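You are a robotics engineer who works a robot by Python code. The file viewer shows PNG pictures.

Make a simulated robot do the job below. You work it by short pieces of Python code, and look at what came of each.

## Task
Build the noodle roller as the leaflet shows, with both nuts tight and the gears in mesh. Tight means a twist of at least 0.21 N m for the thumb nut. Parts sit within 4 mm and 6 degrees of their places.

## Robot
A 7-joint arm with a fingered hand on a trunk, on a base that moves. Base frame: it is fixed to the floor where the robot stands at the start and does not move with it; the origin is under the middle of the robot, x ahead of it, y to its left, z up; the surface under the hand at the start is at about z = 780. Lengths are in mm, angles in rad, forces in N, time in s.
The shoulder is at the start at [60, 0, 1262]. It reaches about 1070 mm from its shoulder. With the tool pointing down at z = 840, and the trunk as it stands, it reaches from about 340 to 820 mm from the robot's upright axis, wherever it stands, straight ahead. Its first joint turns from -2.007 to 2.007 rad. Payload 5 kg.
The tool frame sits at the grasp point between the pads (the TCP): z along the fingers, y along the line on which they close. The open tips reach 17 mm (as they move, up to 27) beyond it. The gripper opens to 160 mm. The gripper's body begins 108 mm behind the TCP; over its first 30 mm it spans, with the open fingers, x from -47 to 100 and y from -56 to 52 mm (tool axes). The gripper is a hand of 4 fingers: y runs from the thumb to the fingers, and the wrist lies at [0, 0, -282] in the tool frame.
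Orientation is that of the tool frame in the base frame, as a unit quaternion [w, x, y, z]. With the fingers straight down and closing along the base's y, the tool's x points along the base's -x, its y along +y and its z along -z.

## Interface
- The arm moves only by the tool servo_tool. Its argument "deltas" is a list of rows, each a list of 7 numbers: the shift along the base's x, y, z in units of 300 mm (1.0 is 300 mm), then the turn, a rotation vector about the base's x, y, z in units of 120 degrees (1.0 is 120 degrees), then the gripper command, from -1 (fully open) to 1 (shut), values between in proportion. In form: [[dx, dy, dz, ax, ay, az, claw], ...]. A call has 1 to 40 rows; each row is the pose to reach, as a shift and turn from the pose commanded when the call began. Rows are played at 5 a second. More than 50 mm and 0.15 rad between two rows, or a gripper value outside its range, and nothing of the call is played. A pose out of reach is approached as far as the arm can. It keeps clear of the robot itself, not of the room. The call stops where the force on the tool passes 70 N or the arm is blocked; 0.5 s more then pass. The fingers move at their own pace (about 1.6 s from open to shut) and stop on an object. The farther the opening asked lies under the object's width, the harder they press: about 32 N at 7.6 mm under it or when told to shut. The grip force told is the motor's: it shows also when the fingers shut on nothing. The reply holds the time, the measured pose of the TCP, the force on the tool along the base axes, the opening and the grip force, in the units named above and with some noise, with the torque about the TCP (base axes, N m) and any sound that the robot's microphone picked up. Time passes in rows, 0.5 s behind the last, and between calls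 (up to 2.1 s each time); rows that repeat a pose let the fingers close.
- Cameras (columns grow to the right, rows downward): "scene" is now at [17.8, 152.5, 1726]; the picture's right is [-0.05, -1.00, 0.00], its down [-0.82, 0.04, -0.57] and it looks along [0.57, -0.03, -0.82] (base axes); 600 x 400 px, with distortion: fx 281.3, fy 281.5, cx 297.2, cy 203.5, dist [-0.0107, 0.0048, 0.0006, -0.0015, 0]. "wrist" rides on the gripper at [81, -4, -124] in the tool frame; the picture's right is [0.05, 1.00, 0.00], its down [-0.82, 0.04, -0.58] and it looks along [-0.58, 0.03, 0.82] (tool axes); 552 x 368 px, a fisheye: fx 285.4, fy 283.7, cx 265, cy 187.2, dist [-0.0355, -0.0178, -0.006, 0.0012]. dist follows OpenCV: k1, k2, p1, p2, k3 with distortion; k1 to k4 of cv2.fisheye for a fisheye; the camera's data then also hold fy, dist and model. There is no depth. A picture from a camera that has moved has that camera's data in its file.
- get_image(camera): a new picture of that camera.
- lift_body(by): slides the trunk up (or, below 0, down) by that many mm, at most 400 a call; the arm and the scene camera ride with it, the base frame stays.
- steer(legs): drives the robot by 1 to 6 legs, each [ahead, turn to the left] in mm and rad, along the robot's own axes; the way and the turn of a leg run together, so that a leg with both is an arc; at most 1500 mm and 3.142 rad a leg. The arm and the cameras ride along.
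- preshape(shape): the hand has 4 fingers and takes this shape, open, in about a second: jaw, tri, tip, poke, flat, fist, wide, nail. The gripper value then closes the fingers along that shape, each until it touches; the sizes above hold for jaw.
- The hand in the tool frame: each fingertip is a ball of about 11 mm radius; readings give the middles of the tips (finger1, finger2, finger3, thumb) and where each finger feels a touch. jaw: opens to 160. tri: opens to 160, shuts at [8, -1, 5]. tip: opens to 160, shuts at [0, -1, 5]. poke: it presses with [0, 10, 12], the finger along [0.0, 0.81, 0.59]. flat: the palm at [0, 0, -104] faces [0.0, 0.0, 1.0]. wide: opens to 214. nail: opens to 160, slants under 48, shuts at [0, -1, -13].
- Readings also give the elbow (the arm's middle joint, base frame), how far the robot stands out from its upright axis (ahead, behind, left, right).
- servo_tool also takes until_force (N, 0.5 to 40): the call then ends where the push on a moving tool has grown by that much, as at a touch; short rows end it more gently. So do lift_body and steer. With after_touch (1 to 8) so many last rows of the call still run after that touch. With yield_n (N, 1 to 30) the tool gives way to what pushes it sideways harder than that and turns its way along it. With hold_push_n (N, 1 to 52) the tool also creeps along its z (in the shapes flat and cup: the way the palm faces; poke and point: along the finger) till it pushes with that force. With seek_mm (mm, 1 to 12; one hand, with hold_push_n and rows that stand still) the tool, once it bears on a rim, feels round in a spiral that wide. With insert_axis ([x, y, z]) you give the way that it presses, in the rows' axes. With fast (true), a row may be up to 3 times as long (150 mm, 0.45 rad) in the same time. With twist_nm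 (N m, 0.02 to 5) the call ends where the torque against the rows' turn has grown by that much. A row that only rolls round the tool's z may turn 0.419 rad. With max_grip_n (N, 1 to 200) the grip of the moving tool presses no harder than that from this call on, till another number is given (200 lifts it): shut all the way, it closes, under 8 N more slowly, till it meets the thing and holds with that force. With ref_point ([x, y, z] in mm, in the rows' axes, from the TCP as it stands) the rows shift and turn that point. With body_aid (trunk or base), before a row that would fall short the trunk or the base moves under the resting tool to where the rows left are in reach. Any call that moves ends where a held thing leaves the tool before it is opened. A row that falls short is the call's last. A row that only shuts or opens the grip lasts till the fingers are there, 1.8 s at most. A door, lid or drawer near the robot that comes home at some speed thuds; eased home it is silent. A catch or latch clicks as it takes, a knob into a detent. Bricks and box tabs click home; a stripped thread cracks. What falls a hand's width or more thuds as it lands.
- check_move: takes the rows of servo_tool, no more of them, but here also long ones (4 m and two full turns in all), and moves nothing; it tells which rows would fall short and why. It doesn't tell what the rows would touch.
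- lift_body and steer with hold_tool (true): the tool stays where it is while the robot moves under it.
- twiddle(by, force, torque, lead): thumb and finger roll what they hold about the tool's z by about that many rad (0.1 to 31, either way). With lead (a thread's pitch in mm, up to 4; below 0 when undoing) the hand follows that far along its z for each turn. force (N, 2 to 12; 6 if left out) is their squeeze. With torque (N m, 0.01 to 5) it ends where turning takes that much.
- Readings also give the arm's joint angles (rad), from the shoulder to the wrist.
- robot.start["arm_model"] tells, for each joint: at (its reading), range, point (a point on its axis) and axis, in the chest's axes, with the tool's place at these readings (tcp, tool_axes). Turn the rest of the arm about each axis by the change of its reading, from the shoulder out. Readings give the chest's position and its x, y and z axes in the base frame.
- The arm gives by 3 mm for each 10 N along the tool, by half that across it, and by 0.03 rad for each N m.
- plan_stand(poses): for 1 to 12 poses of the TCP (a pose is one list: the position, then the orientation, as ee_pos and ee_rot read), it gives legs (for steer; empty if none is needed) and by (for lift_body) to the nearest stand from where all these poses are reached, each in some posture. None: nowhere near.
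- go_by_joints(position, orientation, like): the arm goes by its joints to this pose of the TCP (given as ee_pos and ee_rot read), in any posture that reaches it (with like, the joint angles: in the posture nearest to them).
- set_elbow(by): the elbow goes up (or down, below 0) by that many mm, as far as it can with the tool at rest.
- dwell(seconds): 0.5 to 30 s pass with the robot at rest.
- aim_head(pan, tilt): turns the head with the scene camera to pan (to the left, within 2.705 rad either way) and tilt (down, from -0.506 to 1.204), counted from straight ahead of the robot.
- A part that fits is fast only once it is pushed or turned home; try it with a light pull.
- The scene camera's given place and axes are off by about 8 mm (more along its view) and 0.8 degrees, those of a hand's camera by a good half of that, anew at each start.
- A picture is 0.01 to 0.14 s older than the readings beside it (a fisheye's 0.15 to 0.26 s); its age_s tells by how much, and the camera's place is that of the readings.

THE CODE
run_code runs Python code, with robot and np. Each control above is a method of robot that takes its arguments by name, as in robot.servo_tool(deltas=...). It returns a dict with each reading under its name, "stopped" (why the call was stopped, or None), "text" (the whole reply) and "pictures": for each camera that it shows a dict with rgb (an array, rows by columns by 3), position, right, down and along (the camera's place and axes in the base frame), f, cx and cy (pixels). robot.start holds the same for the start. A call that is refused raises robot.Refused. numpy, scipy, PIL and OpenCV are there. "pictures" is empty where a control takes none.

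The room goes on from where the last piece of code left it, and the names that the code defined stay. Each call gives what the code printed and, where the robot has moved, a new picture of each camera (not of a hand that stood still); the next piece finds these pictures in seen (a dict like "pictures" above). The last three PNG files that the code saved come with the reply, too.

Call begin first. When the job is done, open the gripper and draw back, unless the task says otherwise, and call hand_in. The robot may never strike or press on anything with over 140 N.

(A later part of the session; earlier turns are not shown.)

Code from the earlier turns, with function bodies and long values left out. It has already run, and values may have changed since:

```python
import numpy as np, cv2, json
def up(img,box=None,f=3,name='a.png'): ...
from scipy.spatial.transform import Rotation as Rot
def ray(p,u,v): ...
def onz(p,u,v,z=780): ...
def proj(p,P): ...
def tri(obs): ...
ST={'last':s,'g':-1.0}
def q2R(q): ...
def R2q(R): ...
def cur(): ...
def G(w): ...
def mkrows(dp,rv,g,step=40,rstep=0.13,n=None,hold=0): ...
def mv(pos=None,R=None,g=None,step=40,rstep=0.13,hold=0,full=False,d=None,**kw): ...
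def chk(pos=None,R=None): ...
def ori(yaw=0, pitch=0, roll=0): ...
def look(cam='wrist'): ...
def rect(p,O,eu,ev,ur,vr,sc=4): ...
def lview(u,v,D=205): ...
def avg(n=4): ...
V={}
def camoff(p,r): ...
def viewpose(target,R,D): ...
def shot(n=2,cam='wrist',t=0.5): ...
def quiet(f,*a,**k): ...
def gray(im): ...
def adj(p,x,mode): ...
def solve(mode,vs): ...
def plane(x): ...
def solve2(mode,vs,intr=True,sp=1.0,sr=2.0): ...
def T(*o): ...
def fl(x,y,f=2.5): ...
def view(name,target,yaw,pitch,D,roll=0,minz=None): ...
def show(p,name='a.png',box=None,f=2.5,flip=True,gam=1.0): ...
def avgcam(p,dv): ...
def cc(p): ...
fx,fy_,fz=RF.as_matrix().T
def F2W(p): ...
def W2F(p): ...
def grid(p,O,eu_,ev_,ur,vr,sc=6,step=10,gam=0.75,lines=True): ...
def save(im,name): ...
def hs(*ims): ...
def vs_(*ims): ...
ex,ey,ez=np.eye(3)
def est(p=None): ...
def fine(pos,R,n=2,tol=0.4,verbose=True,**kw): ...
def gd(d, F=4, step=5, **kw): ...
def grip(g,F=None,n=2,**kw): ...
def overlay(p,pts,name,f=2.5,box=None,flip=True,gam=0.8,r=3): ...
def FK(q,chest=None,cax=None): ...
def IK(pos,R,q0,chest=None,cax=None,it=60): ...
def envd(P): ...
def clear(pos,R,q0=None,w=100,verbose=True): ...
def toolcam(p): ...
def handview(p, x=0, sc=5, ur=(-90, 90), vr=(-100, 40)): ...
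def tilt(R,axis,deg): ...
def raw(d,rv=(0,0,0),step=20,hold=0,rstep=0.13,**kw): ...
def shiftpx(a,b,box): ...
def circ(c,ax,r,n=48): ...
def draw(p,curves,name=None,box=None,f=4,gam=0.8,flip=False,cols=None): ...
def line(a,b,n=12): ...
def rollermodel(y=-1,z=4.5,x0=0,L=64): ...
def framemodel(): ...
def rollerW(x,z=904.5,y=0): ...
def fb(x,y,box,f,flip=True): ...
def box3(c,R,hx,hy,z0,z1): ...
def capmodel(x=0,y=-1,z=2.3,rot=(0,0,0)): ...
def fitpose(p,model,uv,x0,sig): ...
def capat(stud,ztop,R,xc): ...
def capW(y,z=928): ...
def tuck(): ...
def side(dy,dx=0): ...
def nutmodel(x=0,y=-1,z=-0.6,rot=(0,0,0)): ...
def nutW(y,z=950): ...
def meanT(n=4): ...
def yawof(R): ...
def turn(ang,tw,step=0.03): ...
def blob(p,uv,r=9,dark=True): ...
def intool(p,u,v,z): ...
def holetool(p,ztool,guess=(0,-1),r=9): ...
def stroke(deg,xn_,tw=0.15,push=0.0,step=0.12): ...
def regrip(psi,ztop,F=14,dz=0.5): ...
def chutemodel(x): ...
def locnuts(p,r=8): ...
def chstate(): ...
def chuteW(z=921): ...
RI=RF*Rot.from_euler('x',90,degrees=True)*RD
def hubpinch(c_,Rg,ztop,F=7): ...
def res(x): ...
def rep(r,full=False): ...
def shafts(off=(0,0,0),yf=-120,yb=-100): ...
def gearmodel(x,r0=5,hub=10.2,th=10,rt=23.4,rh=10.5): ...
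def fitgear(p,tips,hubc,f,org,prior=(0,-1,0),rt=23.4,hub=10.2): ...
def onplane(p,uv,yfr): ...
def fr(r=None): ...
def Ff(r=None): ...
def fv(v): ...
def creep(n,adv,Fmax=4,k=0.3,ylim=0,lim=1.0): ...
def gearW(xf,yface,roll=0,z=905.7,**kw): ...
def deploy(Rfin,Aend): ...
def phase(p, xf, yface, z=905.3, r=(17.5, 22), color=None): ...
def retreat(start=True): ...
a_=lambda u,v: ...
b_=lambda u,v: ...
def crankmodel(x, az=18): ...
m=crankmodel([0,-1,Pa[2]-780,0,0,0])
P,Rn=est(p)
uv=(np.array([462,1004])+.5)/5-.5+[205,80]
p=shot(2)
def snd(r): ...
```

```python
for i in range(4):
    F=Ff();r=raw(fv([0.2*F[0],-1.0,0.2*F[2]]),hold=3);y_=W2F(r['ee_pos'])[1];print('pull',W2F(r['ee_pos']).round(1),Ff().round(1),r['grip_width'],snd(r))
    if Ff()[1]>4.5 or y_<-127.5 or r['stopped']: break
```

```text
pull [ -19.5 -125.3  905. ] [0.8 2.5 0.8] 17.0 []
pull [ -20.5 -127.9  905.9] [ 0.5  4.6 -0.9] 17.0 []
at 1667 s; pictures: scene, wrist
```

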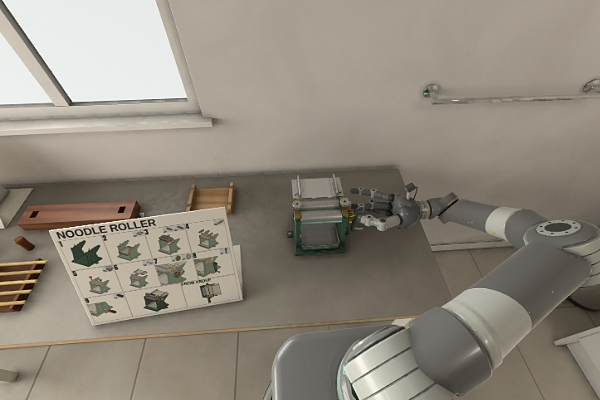

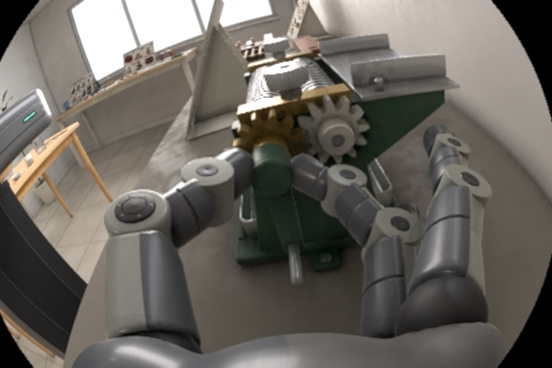

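```python
for i in range(10):
    F=Ff();r=raw(fv([0.2*F[0],1.5,0.2*F[2]]),hold=2);print(W2F(r['ee_pos']).round(1),Ff().round(1),snd(r))
    if Ff()[1]<-11 or r['stopped']: break
for i in range(6):
    F=Ff();r=raw(fv([0.2*F[0],max(-2.5,0.45*F[1]),0.2*F[2]]),hold=2);print(W2F(r['ee_pos']).round(1),Ff().round(1))
    if Ff()[1]>-1.5: break
r=grip(G(36),n=3)
r=raw(-fy_*25,step=4,until_force=4);print(fr(),r['stopped'])
r=raw(-fy_*35,step=10,hold=1);print(fr(),r['stopped'])
r=grip(G(90),n=3)
p=shot(4);V['k3']=p;print(W2F(est(p)[0]))
def crankW(ym=-103.5,x=-20.6,z=905,L=75,lp=38):
    c_=lambda y,zz,r_:circ(F2W([x,y,zz]),fy_,r_)
    return [c_(ym-21,z,11.5),c_(ym,z,11.5),c_(ym-8,z-L,3.5),c_(ym-lp,z-L,3.5),line(F2W([x-7.5,ym-8,z-9]),F2W([x-7.5,ym-8,z-80])),line(F2W([x+7.5,ym-8,z-9]),F2W([x+7.5,ym-8,z-80]))]
draw(p,crankW(),'a.png',box=(215,70,365,260),f=6,gam=0.7);
```

```text
[ -20.4 -127.7  905.7] [-0.   2.   1.1] []
[ -20.4 -127.6  905.6] [-0.4  1.1  1.5] []
[ -19.4 -124.9  905.1] [-0.4 -1.  -0.9] []
[ -19.7 -122.9  905.6] [-0.1 -2.5 -2.8] []
[ -20.  -122.6  905.4] [ 0.8 -5.7 -1.2] []
[ -19.7 -122.4  905.4] [-0.8 -7.9 -0.4] []
[ -20.  -121.9  904.2] [  0.7 -10.    0. ] []
[ -19.7 -121.7  904.1] [ -1.3 -12.   -0.2] []
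[ -19.7 -121.9  904. ] [ 0.2 -8.7  2.2]
[ -19.6 -122.3  904.1] [-0.6 -3.3  0.9]
[ -18.9 -124.1  905.5] [ 1.2 -1.9 -0.3]
[ -19.  -124.1  905.4] [-0.2  0.3  1.1]
t 1676.6 pos [715.0, -338.0, 905.5] F [0.8, -0.8, -0.2] T [0.01, -0.02, -0.02] w 35.8 gf 0.0 STOP: None
   extra {'mean force': [0.13, -0.33, -0.02]}
   tips [[30.0, 124.0, -15.2], [0.7, 28.2, 5.7], [-30.4, 124.6, -14.9], [0.0, -29.7, 4.5]] {}
frame pos [ -20.5 -150.   904.6] F [-0.2  0.3  0.3] None
frame pos [ -22.2 -185.   905.5] F [-0.   1.   0.6] None
t 1680.9 pos [712.2, -398.3, 905.5] F [-0.9, 0.7, 0.3] T [0.01, 0.0, -0.02] w 89.7 gf 0.0 STOP: None
   extra {'mean force': [-0.2, -0.17, 0.18]}
   tips [[30.6, 125.0, -15.4], [-0.6, 54.6, 6.9], [-30.4, 124.6, -14.9], [0.1, -56.9, 3.4]] {}
[ -22.35 -184.48  904.89]
at 1681 s; pictures: scene, wrist, a.png
```

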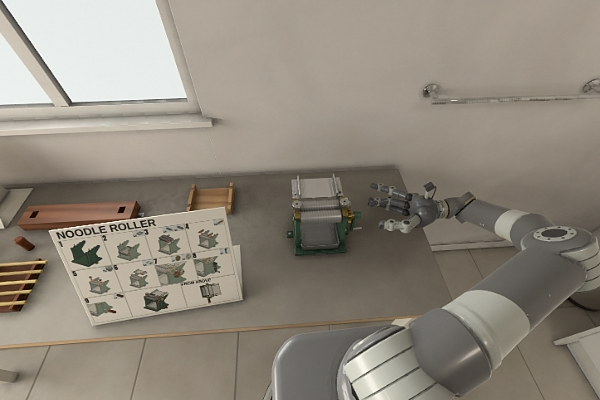

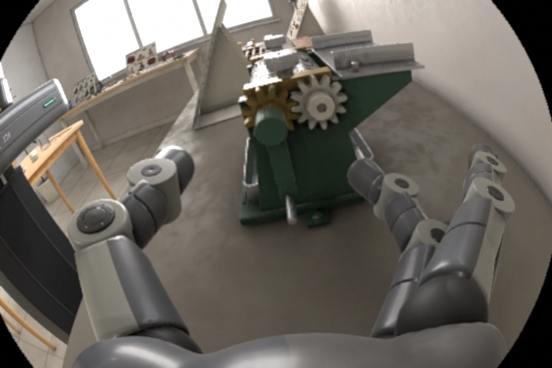

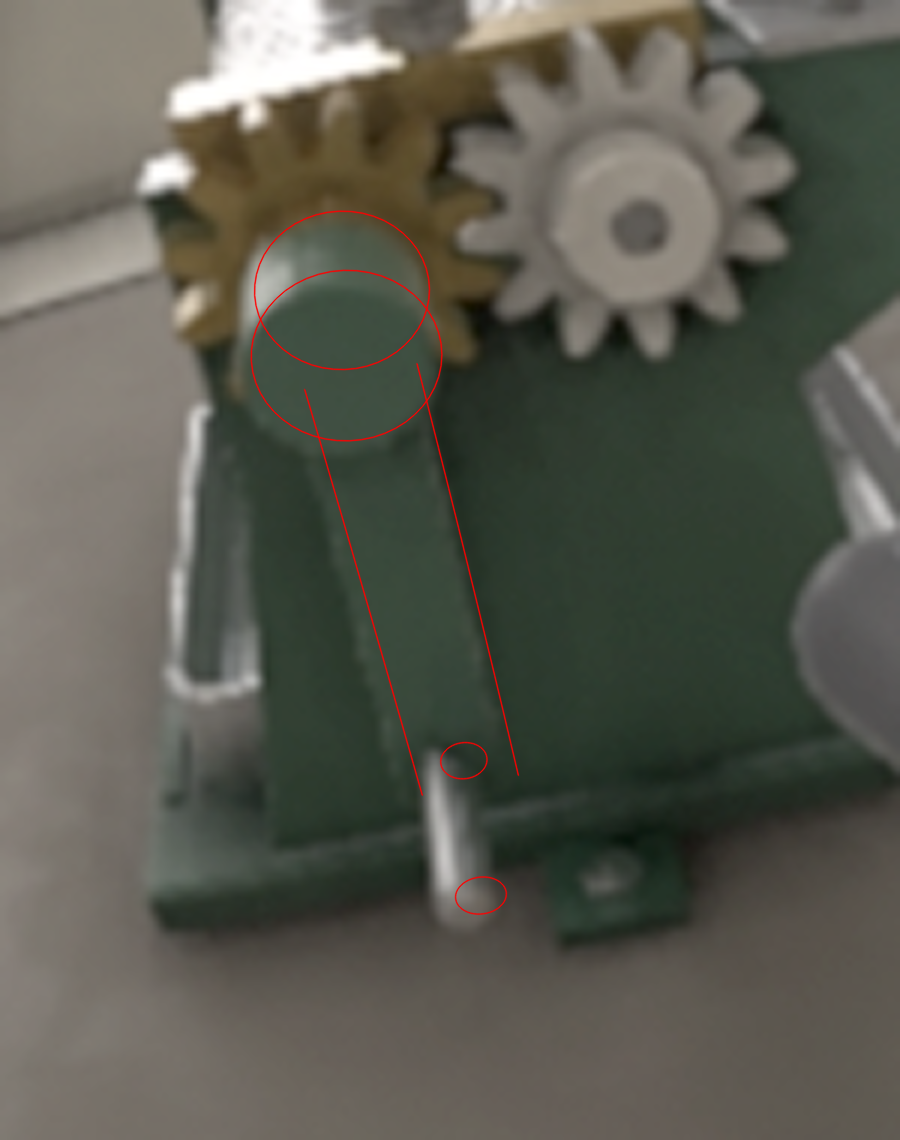

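```python
RH=Rot.from_rotvec(fx*np.radians(-25))*Rot.from_rotvec(fy_*np.radians(90))*RI
print(RH.as_matrix().round(2))
chk(F2W([-21,-205,850]),RH)
r=mv(F2W([-21,-205,905]),RH,step=15,rstep=0.1);print(r['joint angles'])
r=mv(F2W([-21,-200,850]),RH,step=15,until_force=6);print(r['joint angles'],r['fingertips'])
p=shot(4);V['k4']=p;print(W2F(est(p)[0]))
draw(p,crankW(),'a.png',box=(215,20,345,210),f=6,gam=0.7);
```

```text
[[ 0.01  1.    0.01]
 [ 0.42 -0.01  0.91]
 [ 0.91  0.   -0.42]]
every row is in reach
fingertips at the last pose, as now bent (base frame): [[840.0, -421.0, 884.0], [770.0, -412.0, 847.0], [839.0, -446.0, 829.0], [658.0, -413.0, 848.0]]
t 1683.1 pos [715.8, -418.3, 906.1] F [-0.2, 0.3, -0.1] T [-0.02, -0.02, 0.0] w 89.8 gf 0.0 STOP: None
[1.281, 1.232, 0.817, 1.438, -0.398, 1.691, -1.148]
t 1685.7 pos [714.1, -415.4, 849.3] F [0.4, -0.2, 0.1] T [0.0, -0.01, 0.02] w 89.8 gf 0.1 STOP: None
[1.257, 1.335, 0.784, 1.393, -0.422, 1.641, -1.166] [[30.6, 125.0, -15.4], [-0.6, 54.6, 6.9], [-30.4, 124.6, -14.9], [0.0, -57.9, 3.9]]
[ -20.8  -201.63  848.73]
at 1686 s; pictures: scene, wrist, a.png
```

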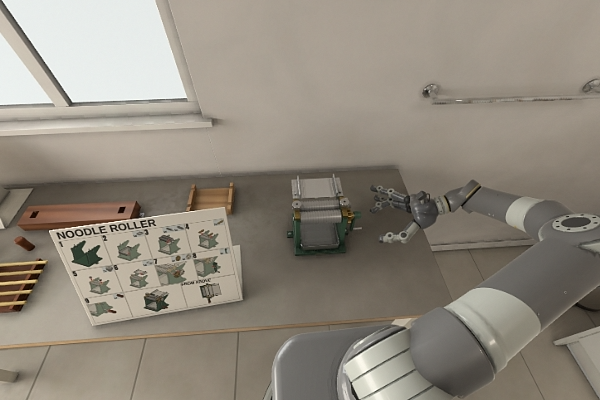

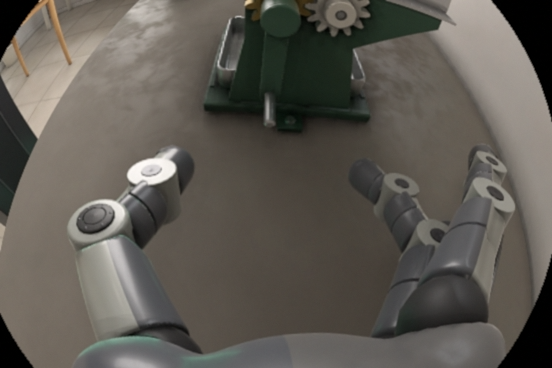

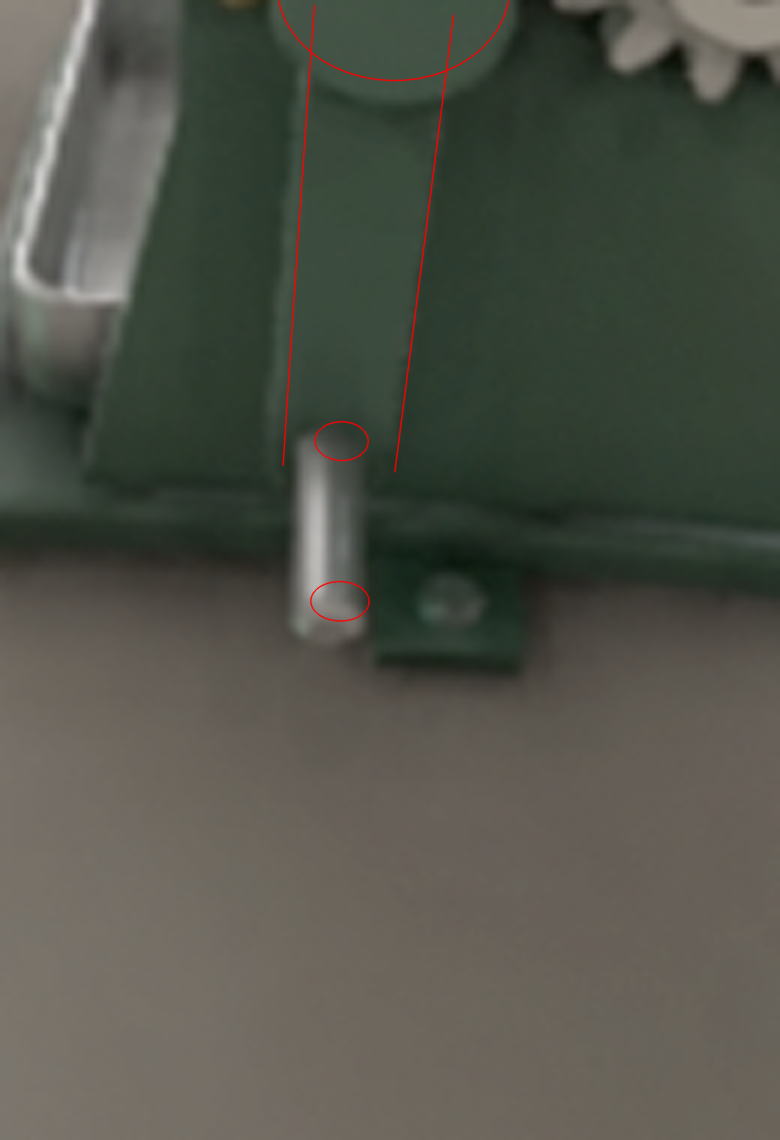

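```python
r=mv(F2W([-21,-225,930]),RH,step=20)
r=mv(F2W([-30,-220,1040]),ori(-90),step=20,rstep=0.1);print(r['joint angles'])
r=mv(F2W([-110,-150,1060]),ori(0,15),step=20,rstep=0.12);print(r['joint angles'])
R=ori(-0.85,20);t=viewpose(F2W([-21,-125,865]),R,260);print(W2F(t));clear(t,R,w=124);chk(t,R)
```

```text
t 1687.7 pos [711.5, -435.8, 930.5] F [0.0, 0.2, -1.0] T [0.01, 0.0, 0.04] w 89.8 gf 0.0 STOP: None
t 1690.6 pos [704.4, -434.1, 1040.4] F [-0.4, 0.4, -0.4] T [-0.01, 0.02, 0.0] w 89.8 gf 0.0 STOP: None
[1.084, 0.363, 0.801, 1.878, -0.632, 1.211, -0.476]
t 1693.9 pos [626.5, -361.2, 1057.6] F [0.5, 0.0, 0.9] T [0.0, -0.03, 0.01] w 89.8 gf 0.0 STOP: None
[1.244, -0.222, 0.78, 2.354, 0.182, 0.859, -2.522]
[-114.6  -127.67  926.51]
IK err 20.4 [ 1.09  0.13  0.76  2.55  0.09  0.16 -2.06] {'leaf': (249, 'f1'), 'wall': (382, 'f3'), 'sill': (487, 'f3'), 'table': (127, 'f1')}
would fall short: row 10 (row 10: joint 4 at its end (1 is at the shoulder); short by 7.0 mm and 0.017 rad; the last pose is in reach with the trunk moved by -50.0 mm; with body_aid the robot looks for a place from which the rows are in reach)
fingertips at the last pose, as now bent (base frame): [[587.0, -215.0, 932.0], [621.0, -286.0, 921.0], [643.0, -216.0, 952.0], [618.0, -399.0, 924.0]]
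at 1694 s; pictures: scene, wrist
```

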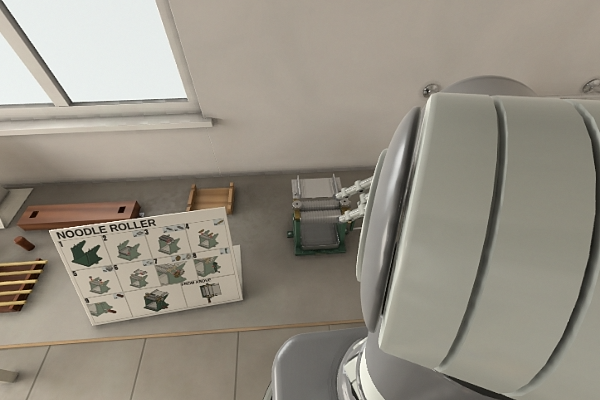

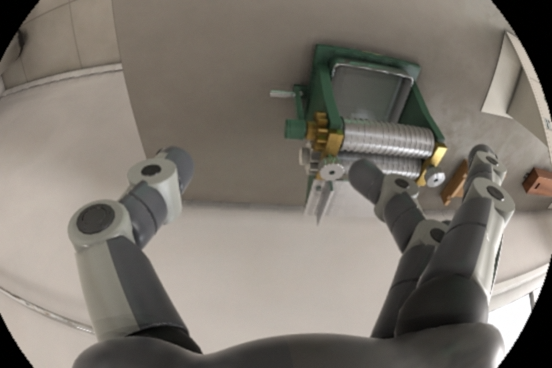

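```python
r=mv(F2W([-85,-125,990]),ori(-0.85,3),step=20);print(r['joint angles'])
p=shot(4);V['k5']=p;print(W2F(est(p)[0]))
save(grid(p,F2W([-22.5,0,0]),-fy_,ez,(65,165),(805,945),sc=8,step=5,lines=False),'a.png')
draw(p,crankW(),'b.png',box=(235,80,345,210),f=8,gam=0.7);
```

```text
t 1695.1 pos [647.6, -339.3, 989.3] F [-0.3, -0.2, 0.5] T [-0.01, -0.04, 0.06] w 89.9 gf 0.1 STOP: None
[1.148, 0.209, 0.955, 2.225, -0.459, 0.885, -1.815]
[ -87.27 -126.54  989.65]
at 1696 s; pictures: scene, wrist, a.png, b.png
```

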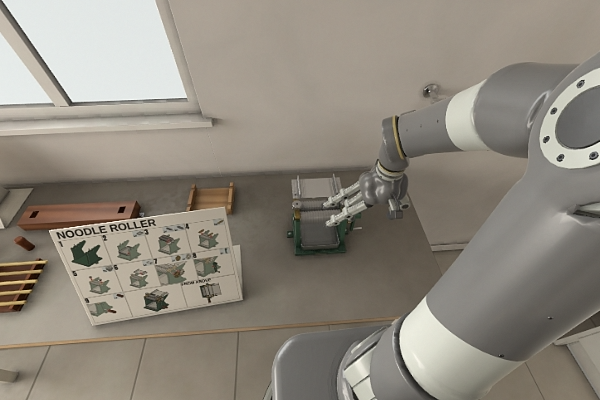

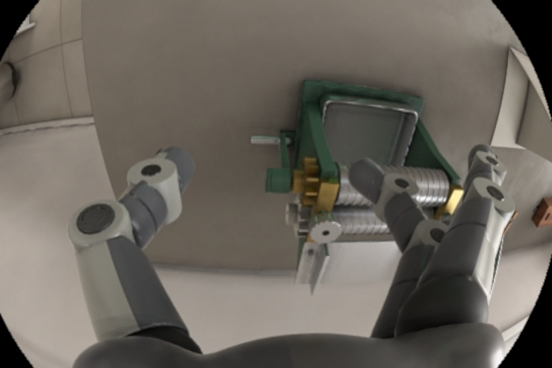

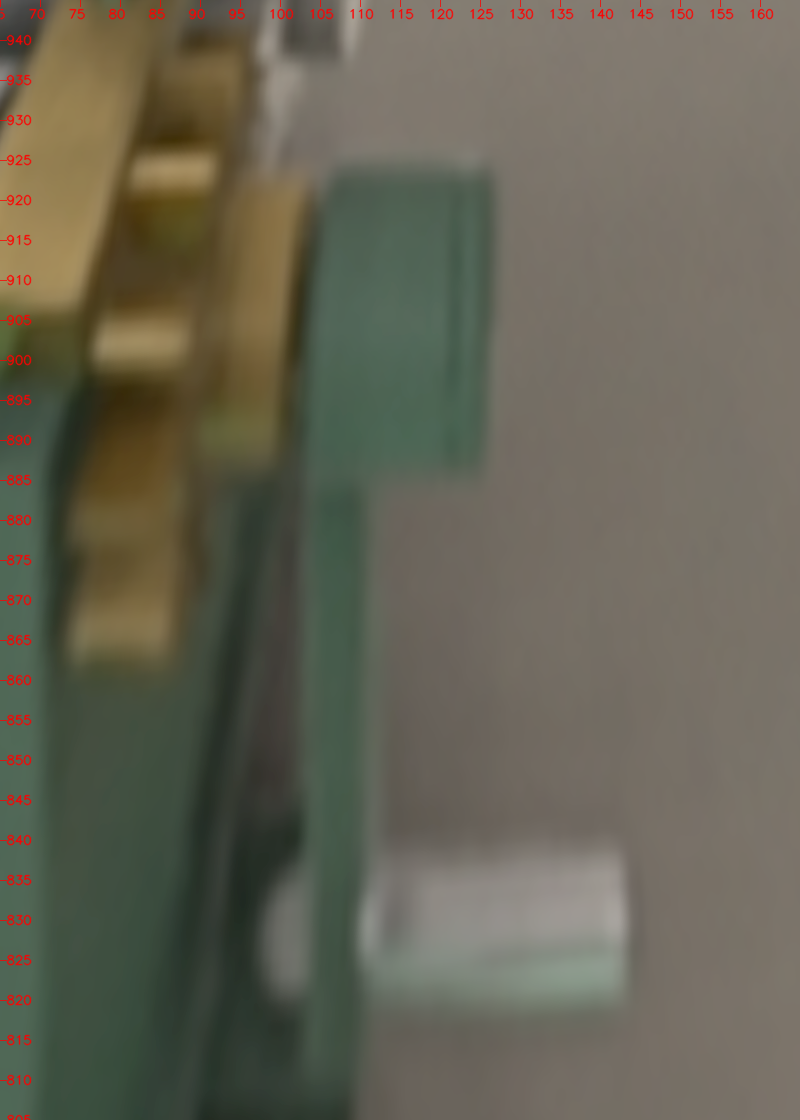

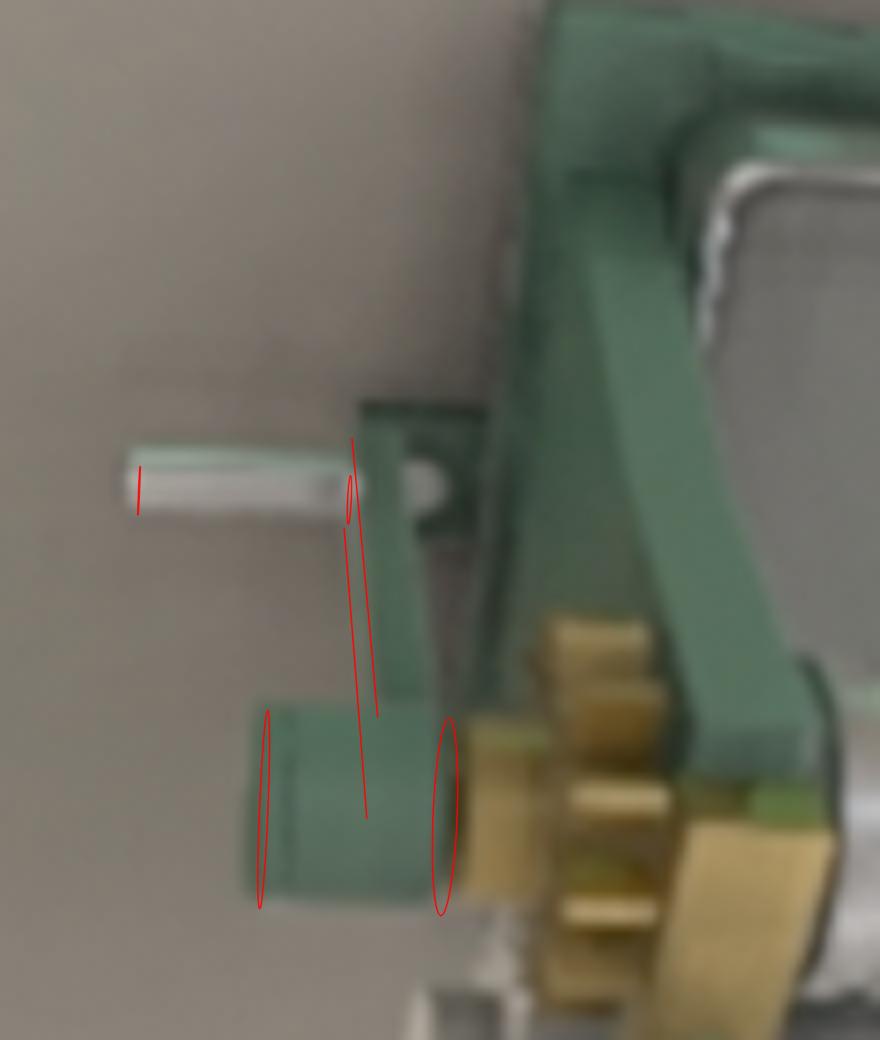

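```python
r=mv([630,-260,1095],ori(0),step=30)
r=rep(robot.lift_body(by=1262-r['chest position'][2]))
p0,R0=cur()
r=rep(robot.go_by_joints(position=list(map(float,p0)),orientation=list(map(float,R2q(R0))),like=[0.1,-0.04,0.1,2.17,-0.3,1.19,-2.0]));print(r['joint angles'],r['stands out'])
x,y,hd=ST['last']['robot x, y, heading']
r=side(600-y,165-x)
quiet(lambda:rep(robot.aim_head(pan=0.3,tilt=0.9)))
```

```text
t 1697.0 pos [630.8, -260.9, 1097.8] F [0.6, 0.3, -0.3] T [-0.01, 0.01, -0.01] w 89.9 gf 0.1 STOP: None
t 1699.0 pos [629.8, -261.4, 1217.4] F [1.1, 0.3, -0.5] T [-0.01, 0.03, 0.0] w 89.9 gf 0.0 STOP: None
t 1702.8 pos [629.8, -262.0, 1219.0] F [-0.1, -0.4, 0.1] T [0.01, 0.0, -0.01] w 89.9 gf 0.1 STOP: None
[0.127, -0.065, 0.066, 2.128, -0.354, 1.272, -1.979] [499.0, 302.0, 345.0, 345.0]
t 1714.9 pos [597.7, 595.0, 1217.6] F [-0.7, 0.3, -0.4] T [0.01, -0.02, -0.03] w 89.9 gf 0.1 STOP: None
[161.2, 614.4, 0.012]
at 1716 s; pictures: scene, wrist
```

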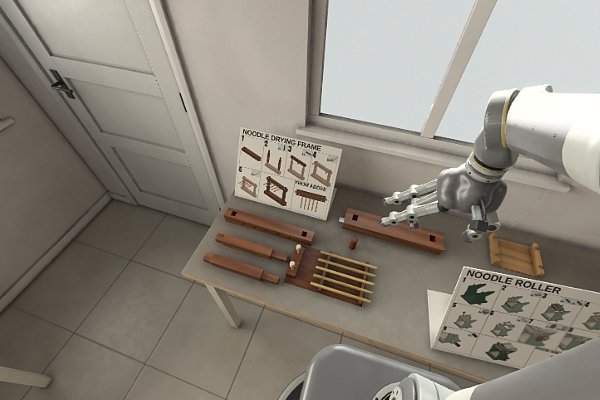

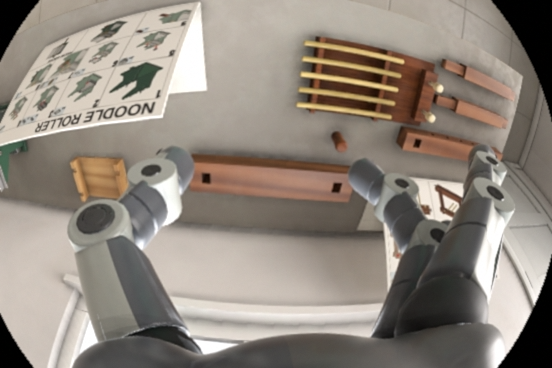

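```python
p1=view('h1',[761,758,810],0,0,330)
p2=view('h2',[761,758,810],0,25,240) if False else None
save(grid(p1,[0,0,780],-ey,ex,(-980,-600),(560,920),sc=3,step=20,lines=True),'a.png')
print(p1['position'])
```

```text
h1 [653.2, 755.1, 958.0] [-0.176, 0.564, 0.14, 2.098, -0.3, 0.571, -1.267]
[ 571.4  750.4 1079.9]
at 1719 s; pictures: scene, wrist, a.png
```

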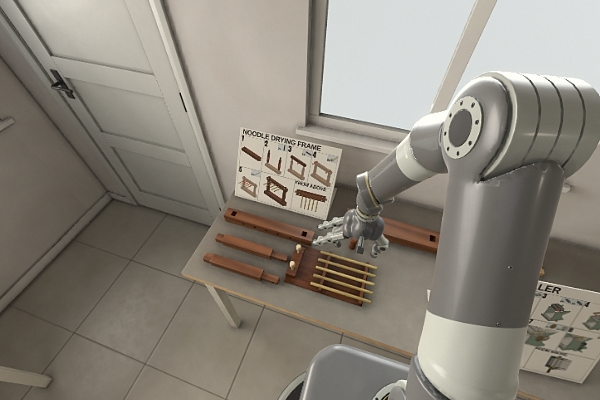

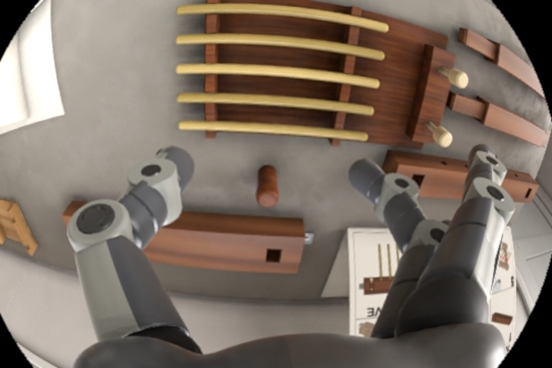

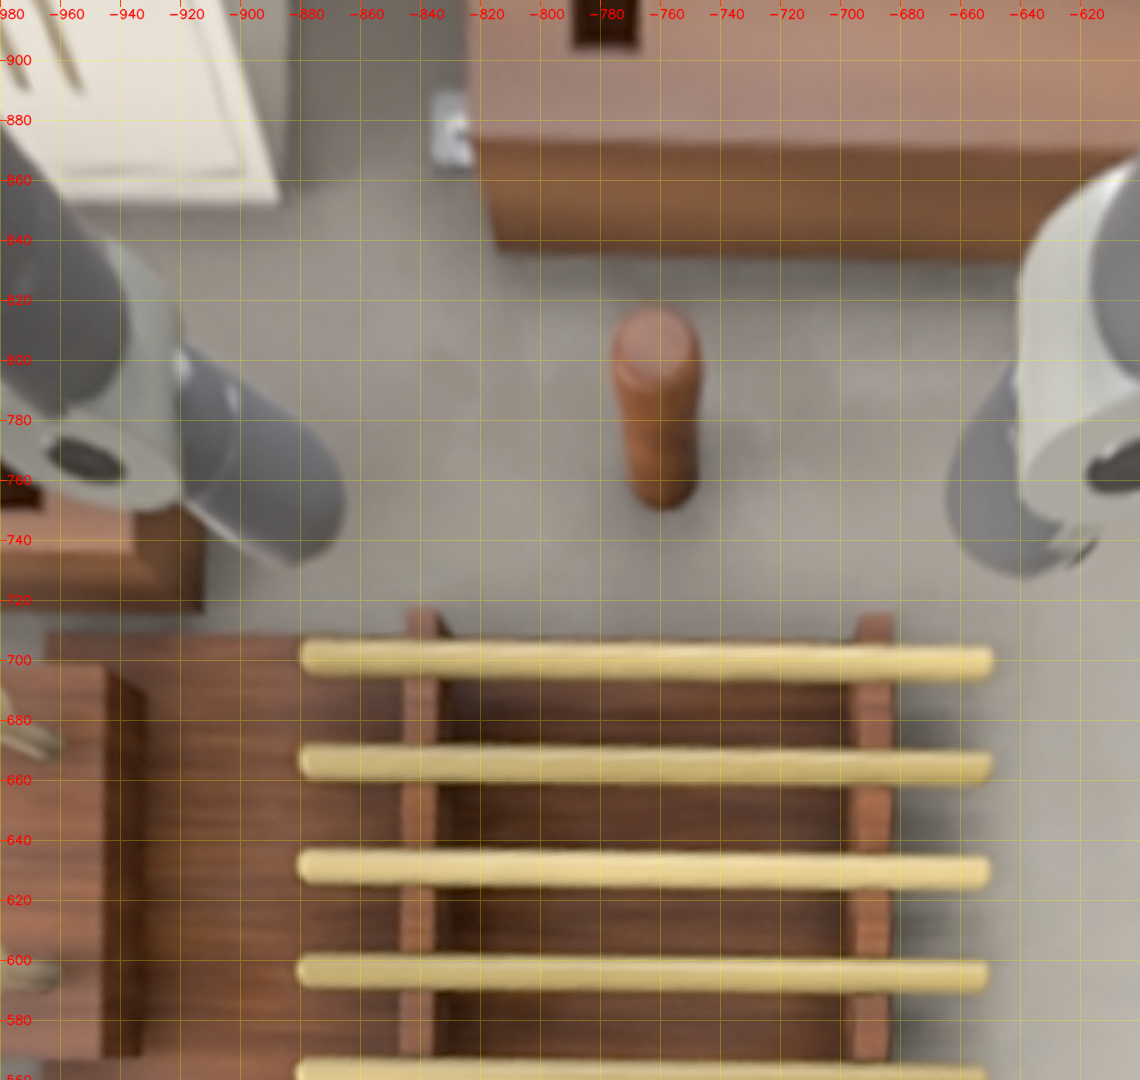

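```python
RP=ori(0,25)
quiet(grip,G(46),n=3)
clear([761,759,818],RP,w=124);chk([761,759,818],RP)
r=mv([715,758,900],RP,step=20,rstep=0.1);print(r['joint angles'])
r=mv([730,758,862],RP,step=12,until_force=5)
p=shot(4);V['h2']=p;print(est(p)[0])
save(grid(p,[761.4,0,0],-ey,ez,(-790,-730),(765,850),sc=12,step=5,lines=True),'a.png')
```

```text
IK err 0.2 [-0.6   0.99 -0.3   2.01 -0.16 -0.27 -0.78] {'leaf': (224, 'wrist'), 'wall': (245, 'f3'), 'sill': (264, 'palm'), 'table': (16, 'f1')}
every row is in reach
fingertips at the last pose, as now bent (base frame): [[728.0, 882.0, 818.0], [764.0, 790.0, 811.0], [782.0, 883.0, 843.0], [764.0, 721.0, 813.0]]
t 1722.1 pos [714.5, 755.6, 899.0] F [-0.2, -0.6, 0.0] T [0.06, -0.03, 0.02] w 45.6 gf 0.0 STOP: None
[-0.668, 0.744, -0.349, 2.227, -0.176, -0.237, -0.808]
t 1724.0 pos [732.5, 757.2, 860.1] F [-0.3, 0.1, -0.1] T [0.0, 0.03, -0.02] w 45.6 gf 0.1 STOP: None
[730.21 756.71 860.9 ]
at 1725 s; pictures: scene, wrist, a.png
```

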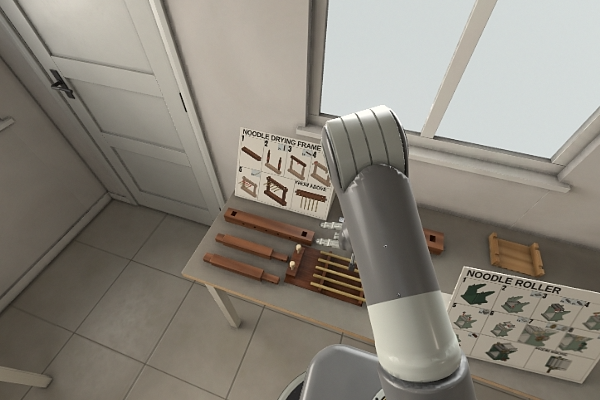

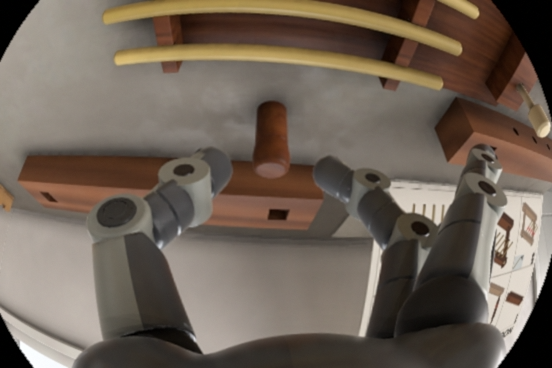

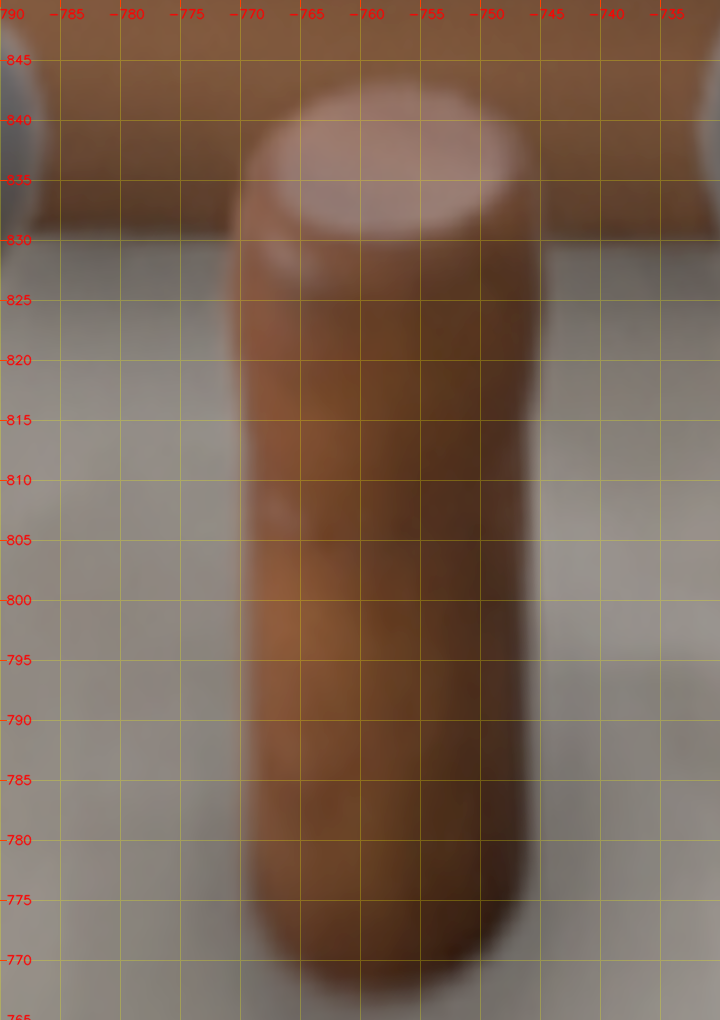

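```python
tg=np.array([761.0,758.0,811.5])-RP.apply([0,-1.3,5]);print(tg)
r=mv(tg+[-7,0,15],RP,step=10,until_force=3)
P,Rn=fine(tg,RP,n=3,tol=0.6,until_force=3)
p=shot(4);V['h3']=p;P,Rn=est(p);print(P,p['r']['fingertips'],p['r'].get('touch'))
def handlemodel(mouth,a):
    mouth=np.array(mouth,float);a=np.array(a,float)/np.linalg.norm(a)
    return [circ(mouth,a,11.5),circ(mouth-a*45,a,13),circ(mouth-a*56,a,10)]
draw(p,handlemodel([761,758,780],[0,0,-1])+[circ([761,758,811.5],ez,11.5)],'a.png',box=(205,110,340,230),f=8);
```

```text
[758.89 759.3  816.03]
t 1726.4 pos [753.3, 761.3, 832.0] F [0.1, 0.2, 0.4] T [-0.01, -0.02, 0.02] w 45.6 gf 0.1 STOP: None
at [758.96 760.77 816.59] err [0.07 1.47 0.56] roterr(mrad) [ 0.93 -4.43  1.21] F [-0.47, -0.15, 0.04]
[758.96 760.77 816.59] [[30.6, 125.0, -15.4], [-0.3, 32.5, 5.9], [-30.4, 124.6, -14.9], [-0.2, -36.0, 3.1]] None
at 1731 s; pictures: scene, wrist, a.png
```

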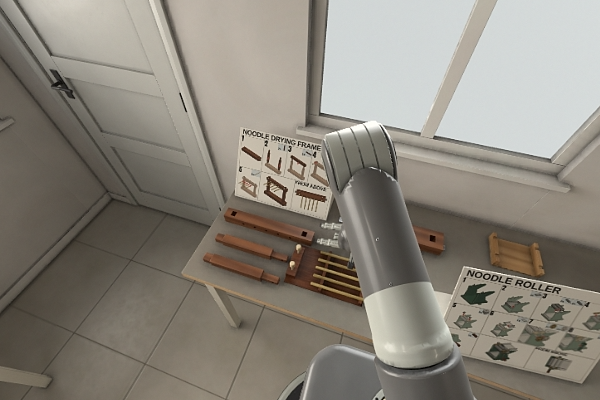

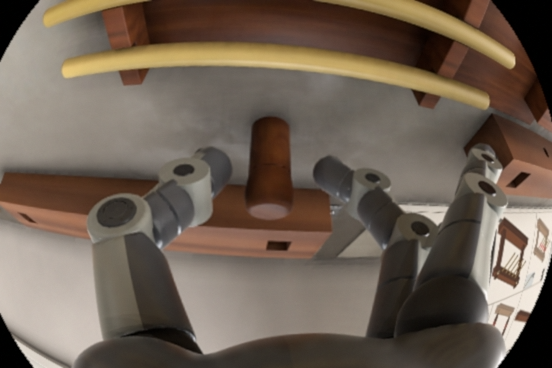

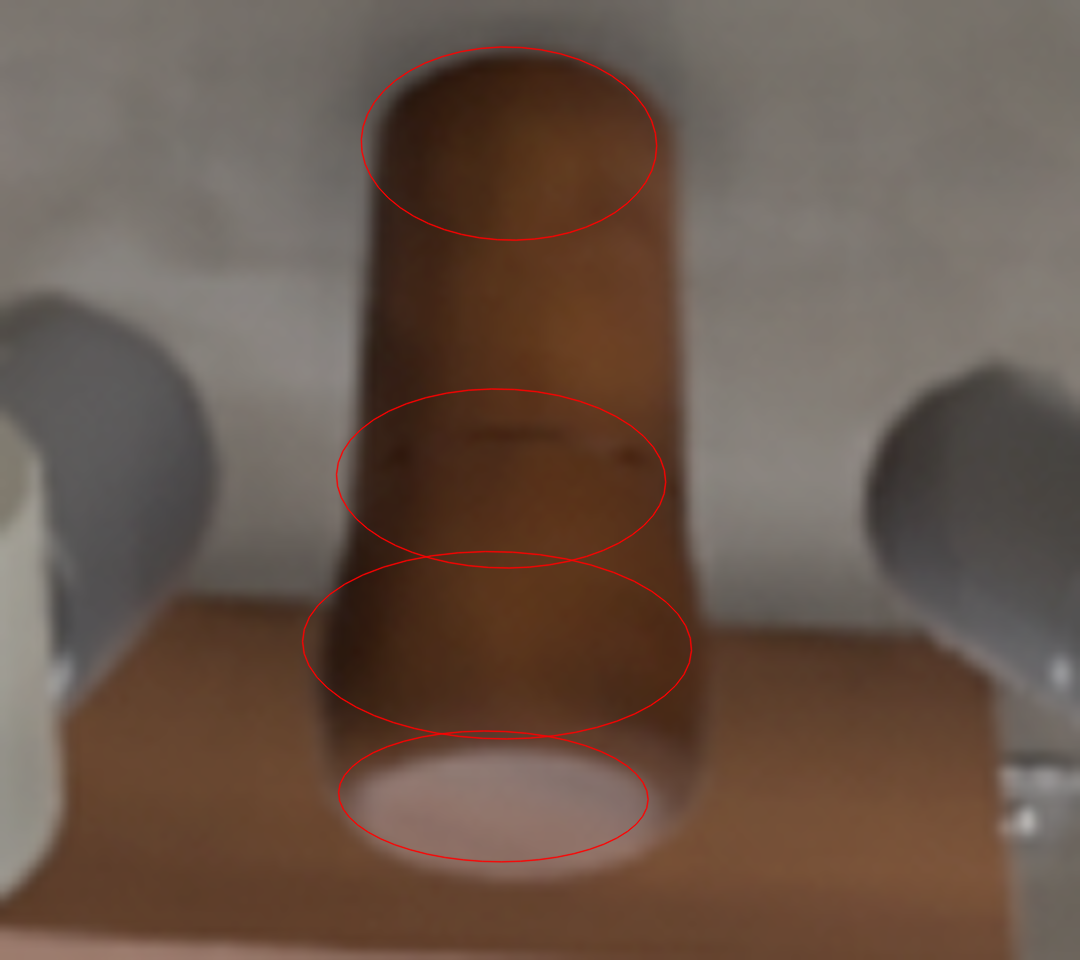

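```python
raw([0.7,-1.2,0],hold=1)
pa=shot(4);Pa,Ra=est(pa);print(Pa)
r=grip(G(30),n=3)
pa=shot(4);Pa,Ra=est(pa);print(Pa)
r=grip(1,F=20,n=6)
pb=shot(3);print(est(pb)[0],pb['r']['mean force'])
r=raw([0,0,10],step=4,hold=1)
pc_=shot(4,t=1.5);print(est(pc_)[0],pc_['r']['mean force'],pc_['r']['gripper_force'],pc_['r']['grip_width'],pc_['r']['touch'],pc_['r']['fingertips'])
ah=Ra.inv().apply([0,0,-1]);mo=np.array([0,-1.3,5])+ah*(Pa[2]-780-5*np.cos(np.radians(25)));print(mo,ah)
mh=handlemodel(mo,ah)
save(np.hstack([draw(toolcam(x_),mh,box=(232,105,312,230),f=6) for x_ in(pa,pb,pc_)]),'a.png')
```

```text
[759.36 758.21 816.77]
t 1733.5 pos [759.6, 758.8, 816.7] F [0.3, -0.4, -1.0] T [0.0, 0.01, -0.01] w 29.0 gf 0.1 STOP: None
   extra {'mean force': [0.24, 0.23, 0.0]}
   tips [[29.3, 124.1, -13.7], [0.5, 25.7, 6.1], [-30.1, 122.5, -13.5], [0.7, -28.1, 4.0]] {}
[759.36 758.2  816.77]
t 1736.0 pos [759.6, 758.8, 816.6] F [0.6, 0.9, 1.0] T [0.01, 0.0, -0.01] w 18.3 gf 20.2 STOP: None
   extra {'mean force': [-0.13, 0.19, -0.16], 'touch': [None, [1.2, 11.3, 4.9], None, [-1.1, -11.9, 3.1]]}
   tips [[30.3, 101.8, 1.5], [-0.5, 17.9, 5.8], [-29.9, 106.8, -0.9], [-0.5, -21.2, 3.2]] {'touch': [None, [1.2, 11.3, 4.9], None, [-1.1, -11.9, 3.1]]}
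[759.35 758.21 816.67] [0.03, -0.05, -0.03]
[759.83 757.93 827.61] [-0.08, 0.14, -0.22] 20.1 18.3 [None, [1.3, 10.9, 6.0], None, [-1.2, -11.8, 3.0]] [[30.3, 101.8, 1.5], [-0.5, 17.9, 5.8], [-29.9, 106.8, -0.9], [-0.5, -21.2, 3.2]]
[13.77 -1.33 34.15] [ 0.43 -0.    0.9 ]
at 1739 s; pictures: scene, wrist, a.png
```

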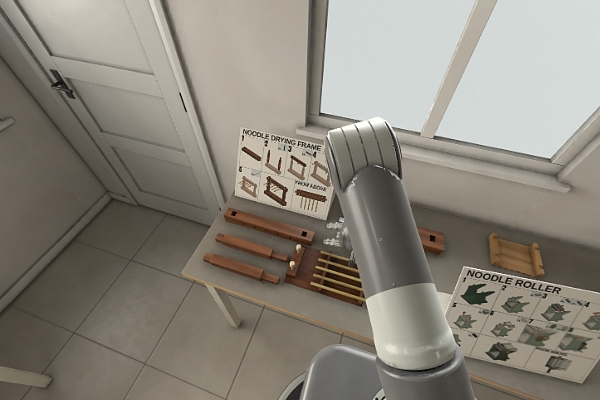

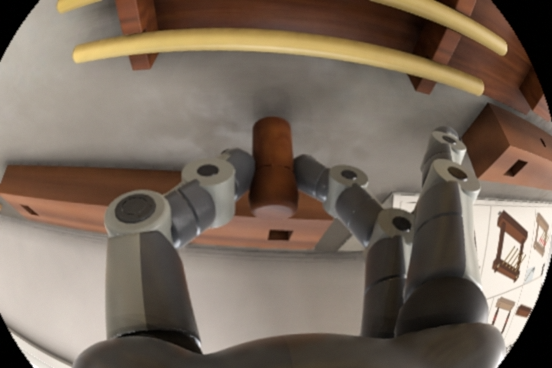

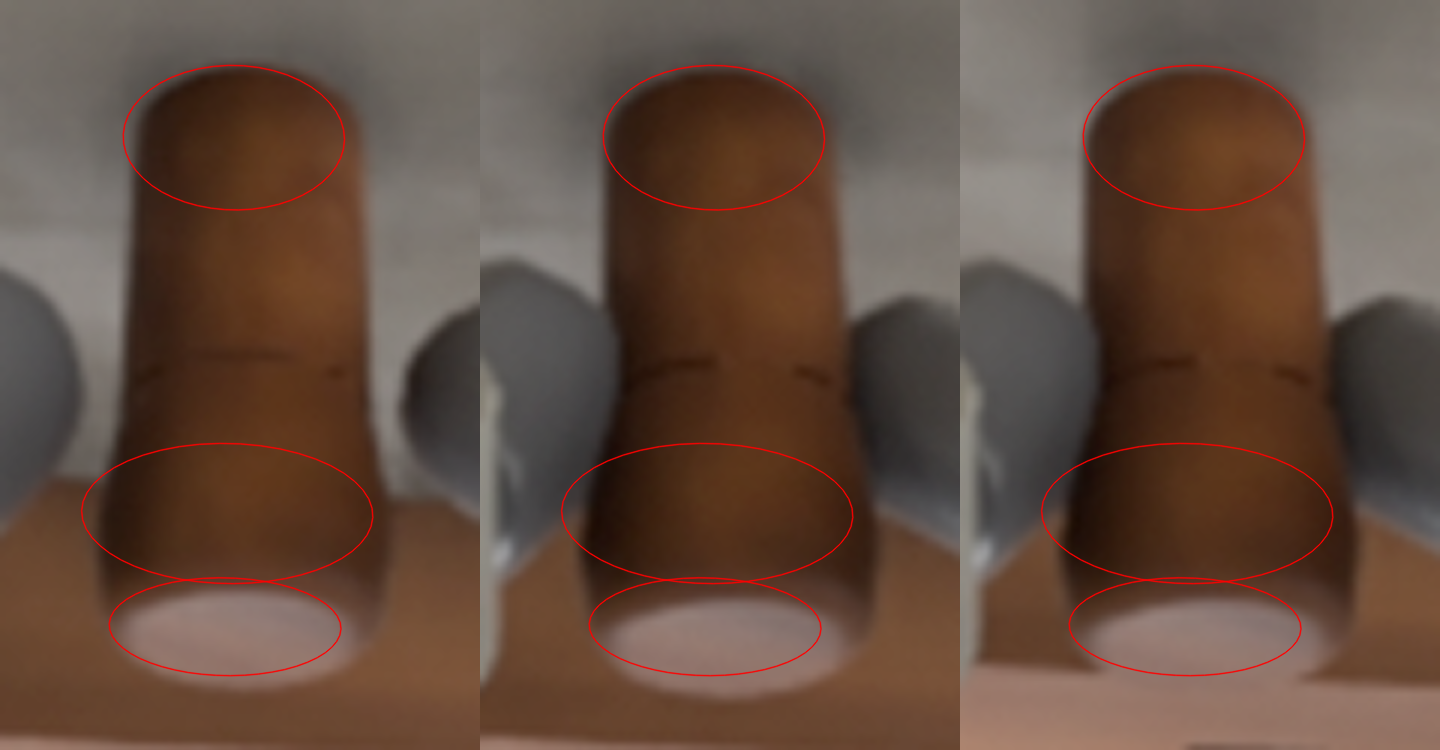

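```python
r=mv(d=[0,0,60],step=12)
r=mv([720,720,1020],ori(0,10),step=20)
r=mv([605,610,1195],ori(0),step=25);print(r['joint angles'],r['stands out'])
i1=draw(toolcam(look()),mh,box=(232,105,312,230),f=6)
x,y,hd=ST['last']['robot x, y, heading']
r=side(-275-y,165-x)
quiet(lambda:rep(robot.aim_head(pan=-0.1,tilt=0.9)))
i2=draw(toolcam(look()),mh,box=(232,105,312,230),f=6);save(np.hstack([i1,i2]),'a.png')
```

```text
t 1740.5 pos [759.8, 759.1, 886.3] F [-0.5, 0.0, 0.5] T [0.0, 0.03, 0.0] w 18.3 gf 20.0 STOP: None
   extra {'touch': [None, [1.4, 10.9, 5.1], None, [-0.8, -11.8, 2.9]]}
t 1742.6 pos [719.5, 721.1, 1020.8] F [0.1, 0.1, -0.2] T [0.03, -0.01, 0.02] w 18.3 gf 20.8 STOP: None
   extra {'touch': [None, [1.0, 10.7, 6.0], None, [-0.9, -12.7, 3.3]]}
t 1745.1 pos [605.5, 609.1, 1197.2] F [0.2, -0.2, -0.9] T [-0.03, 0.02, -0.01] w 18.3 gf 20.5 STOP: None
   extra {'touch': [None, [0.7, 11.2, 5.0], None, [-0.6, -12.3, 3.0]]}
[0.182, -0.024, 0.155, 2.143, -0.325, 1.203, -1.92] [505.0, 302.0, 345.0, 345.0]
t 1757.4 pos [626.0, -299.1, 1195.1] F [-0.4, -0.2, -0.4] T [0.03, 0.01, -0.04] w 18.3 gf 20.3 STOP: None
   extra {'touch': [None, [1.4, 11.2, 4.4], None, [-0.5, -12.0, 3.3]]}
[180.2, -294.5, -0.005]
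at 1759 s; pictures: scene, wrist, a.png
```

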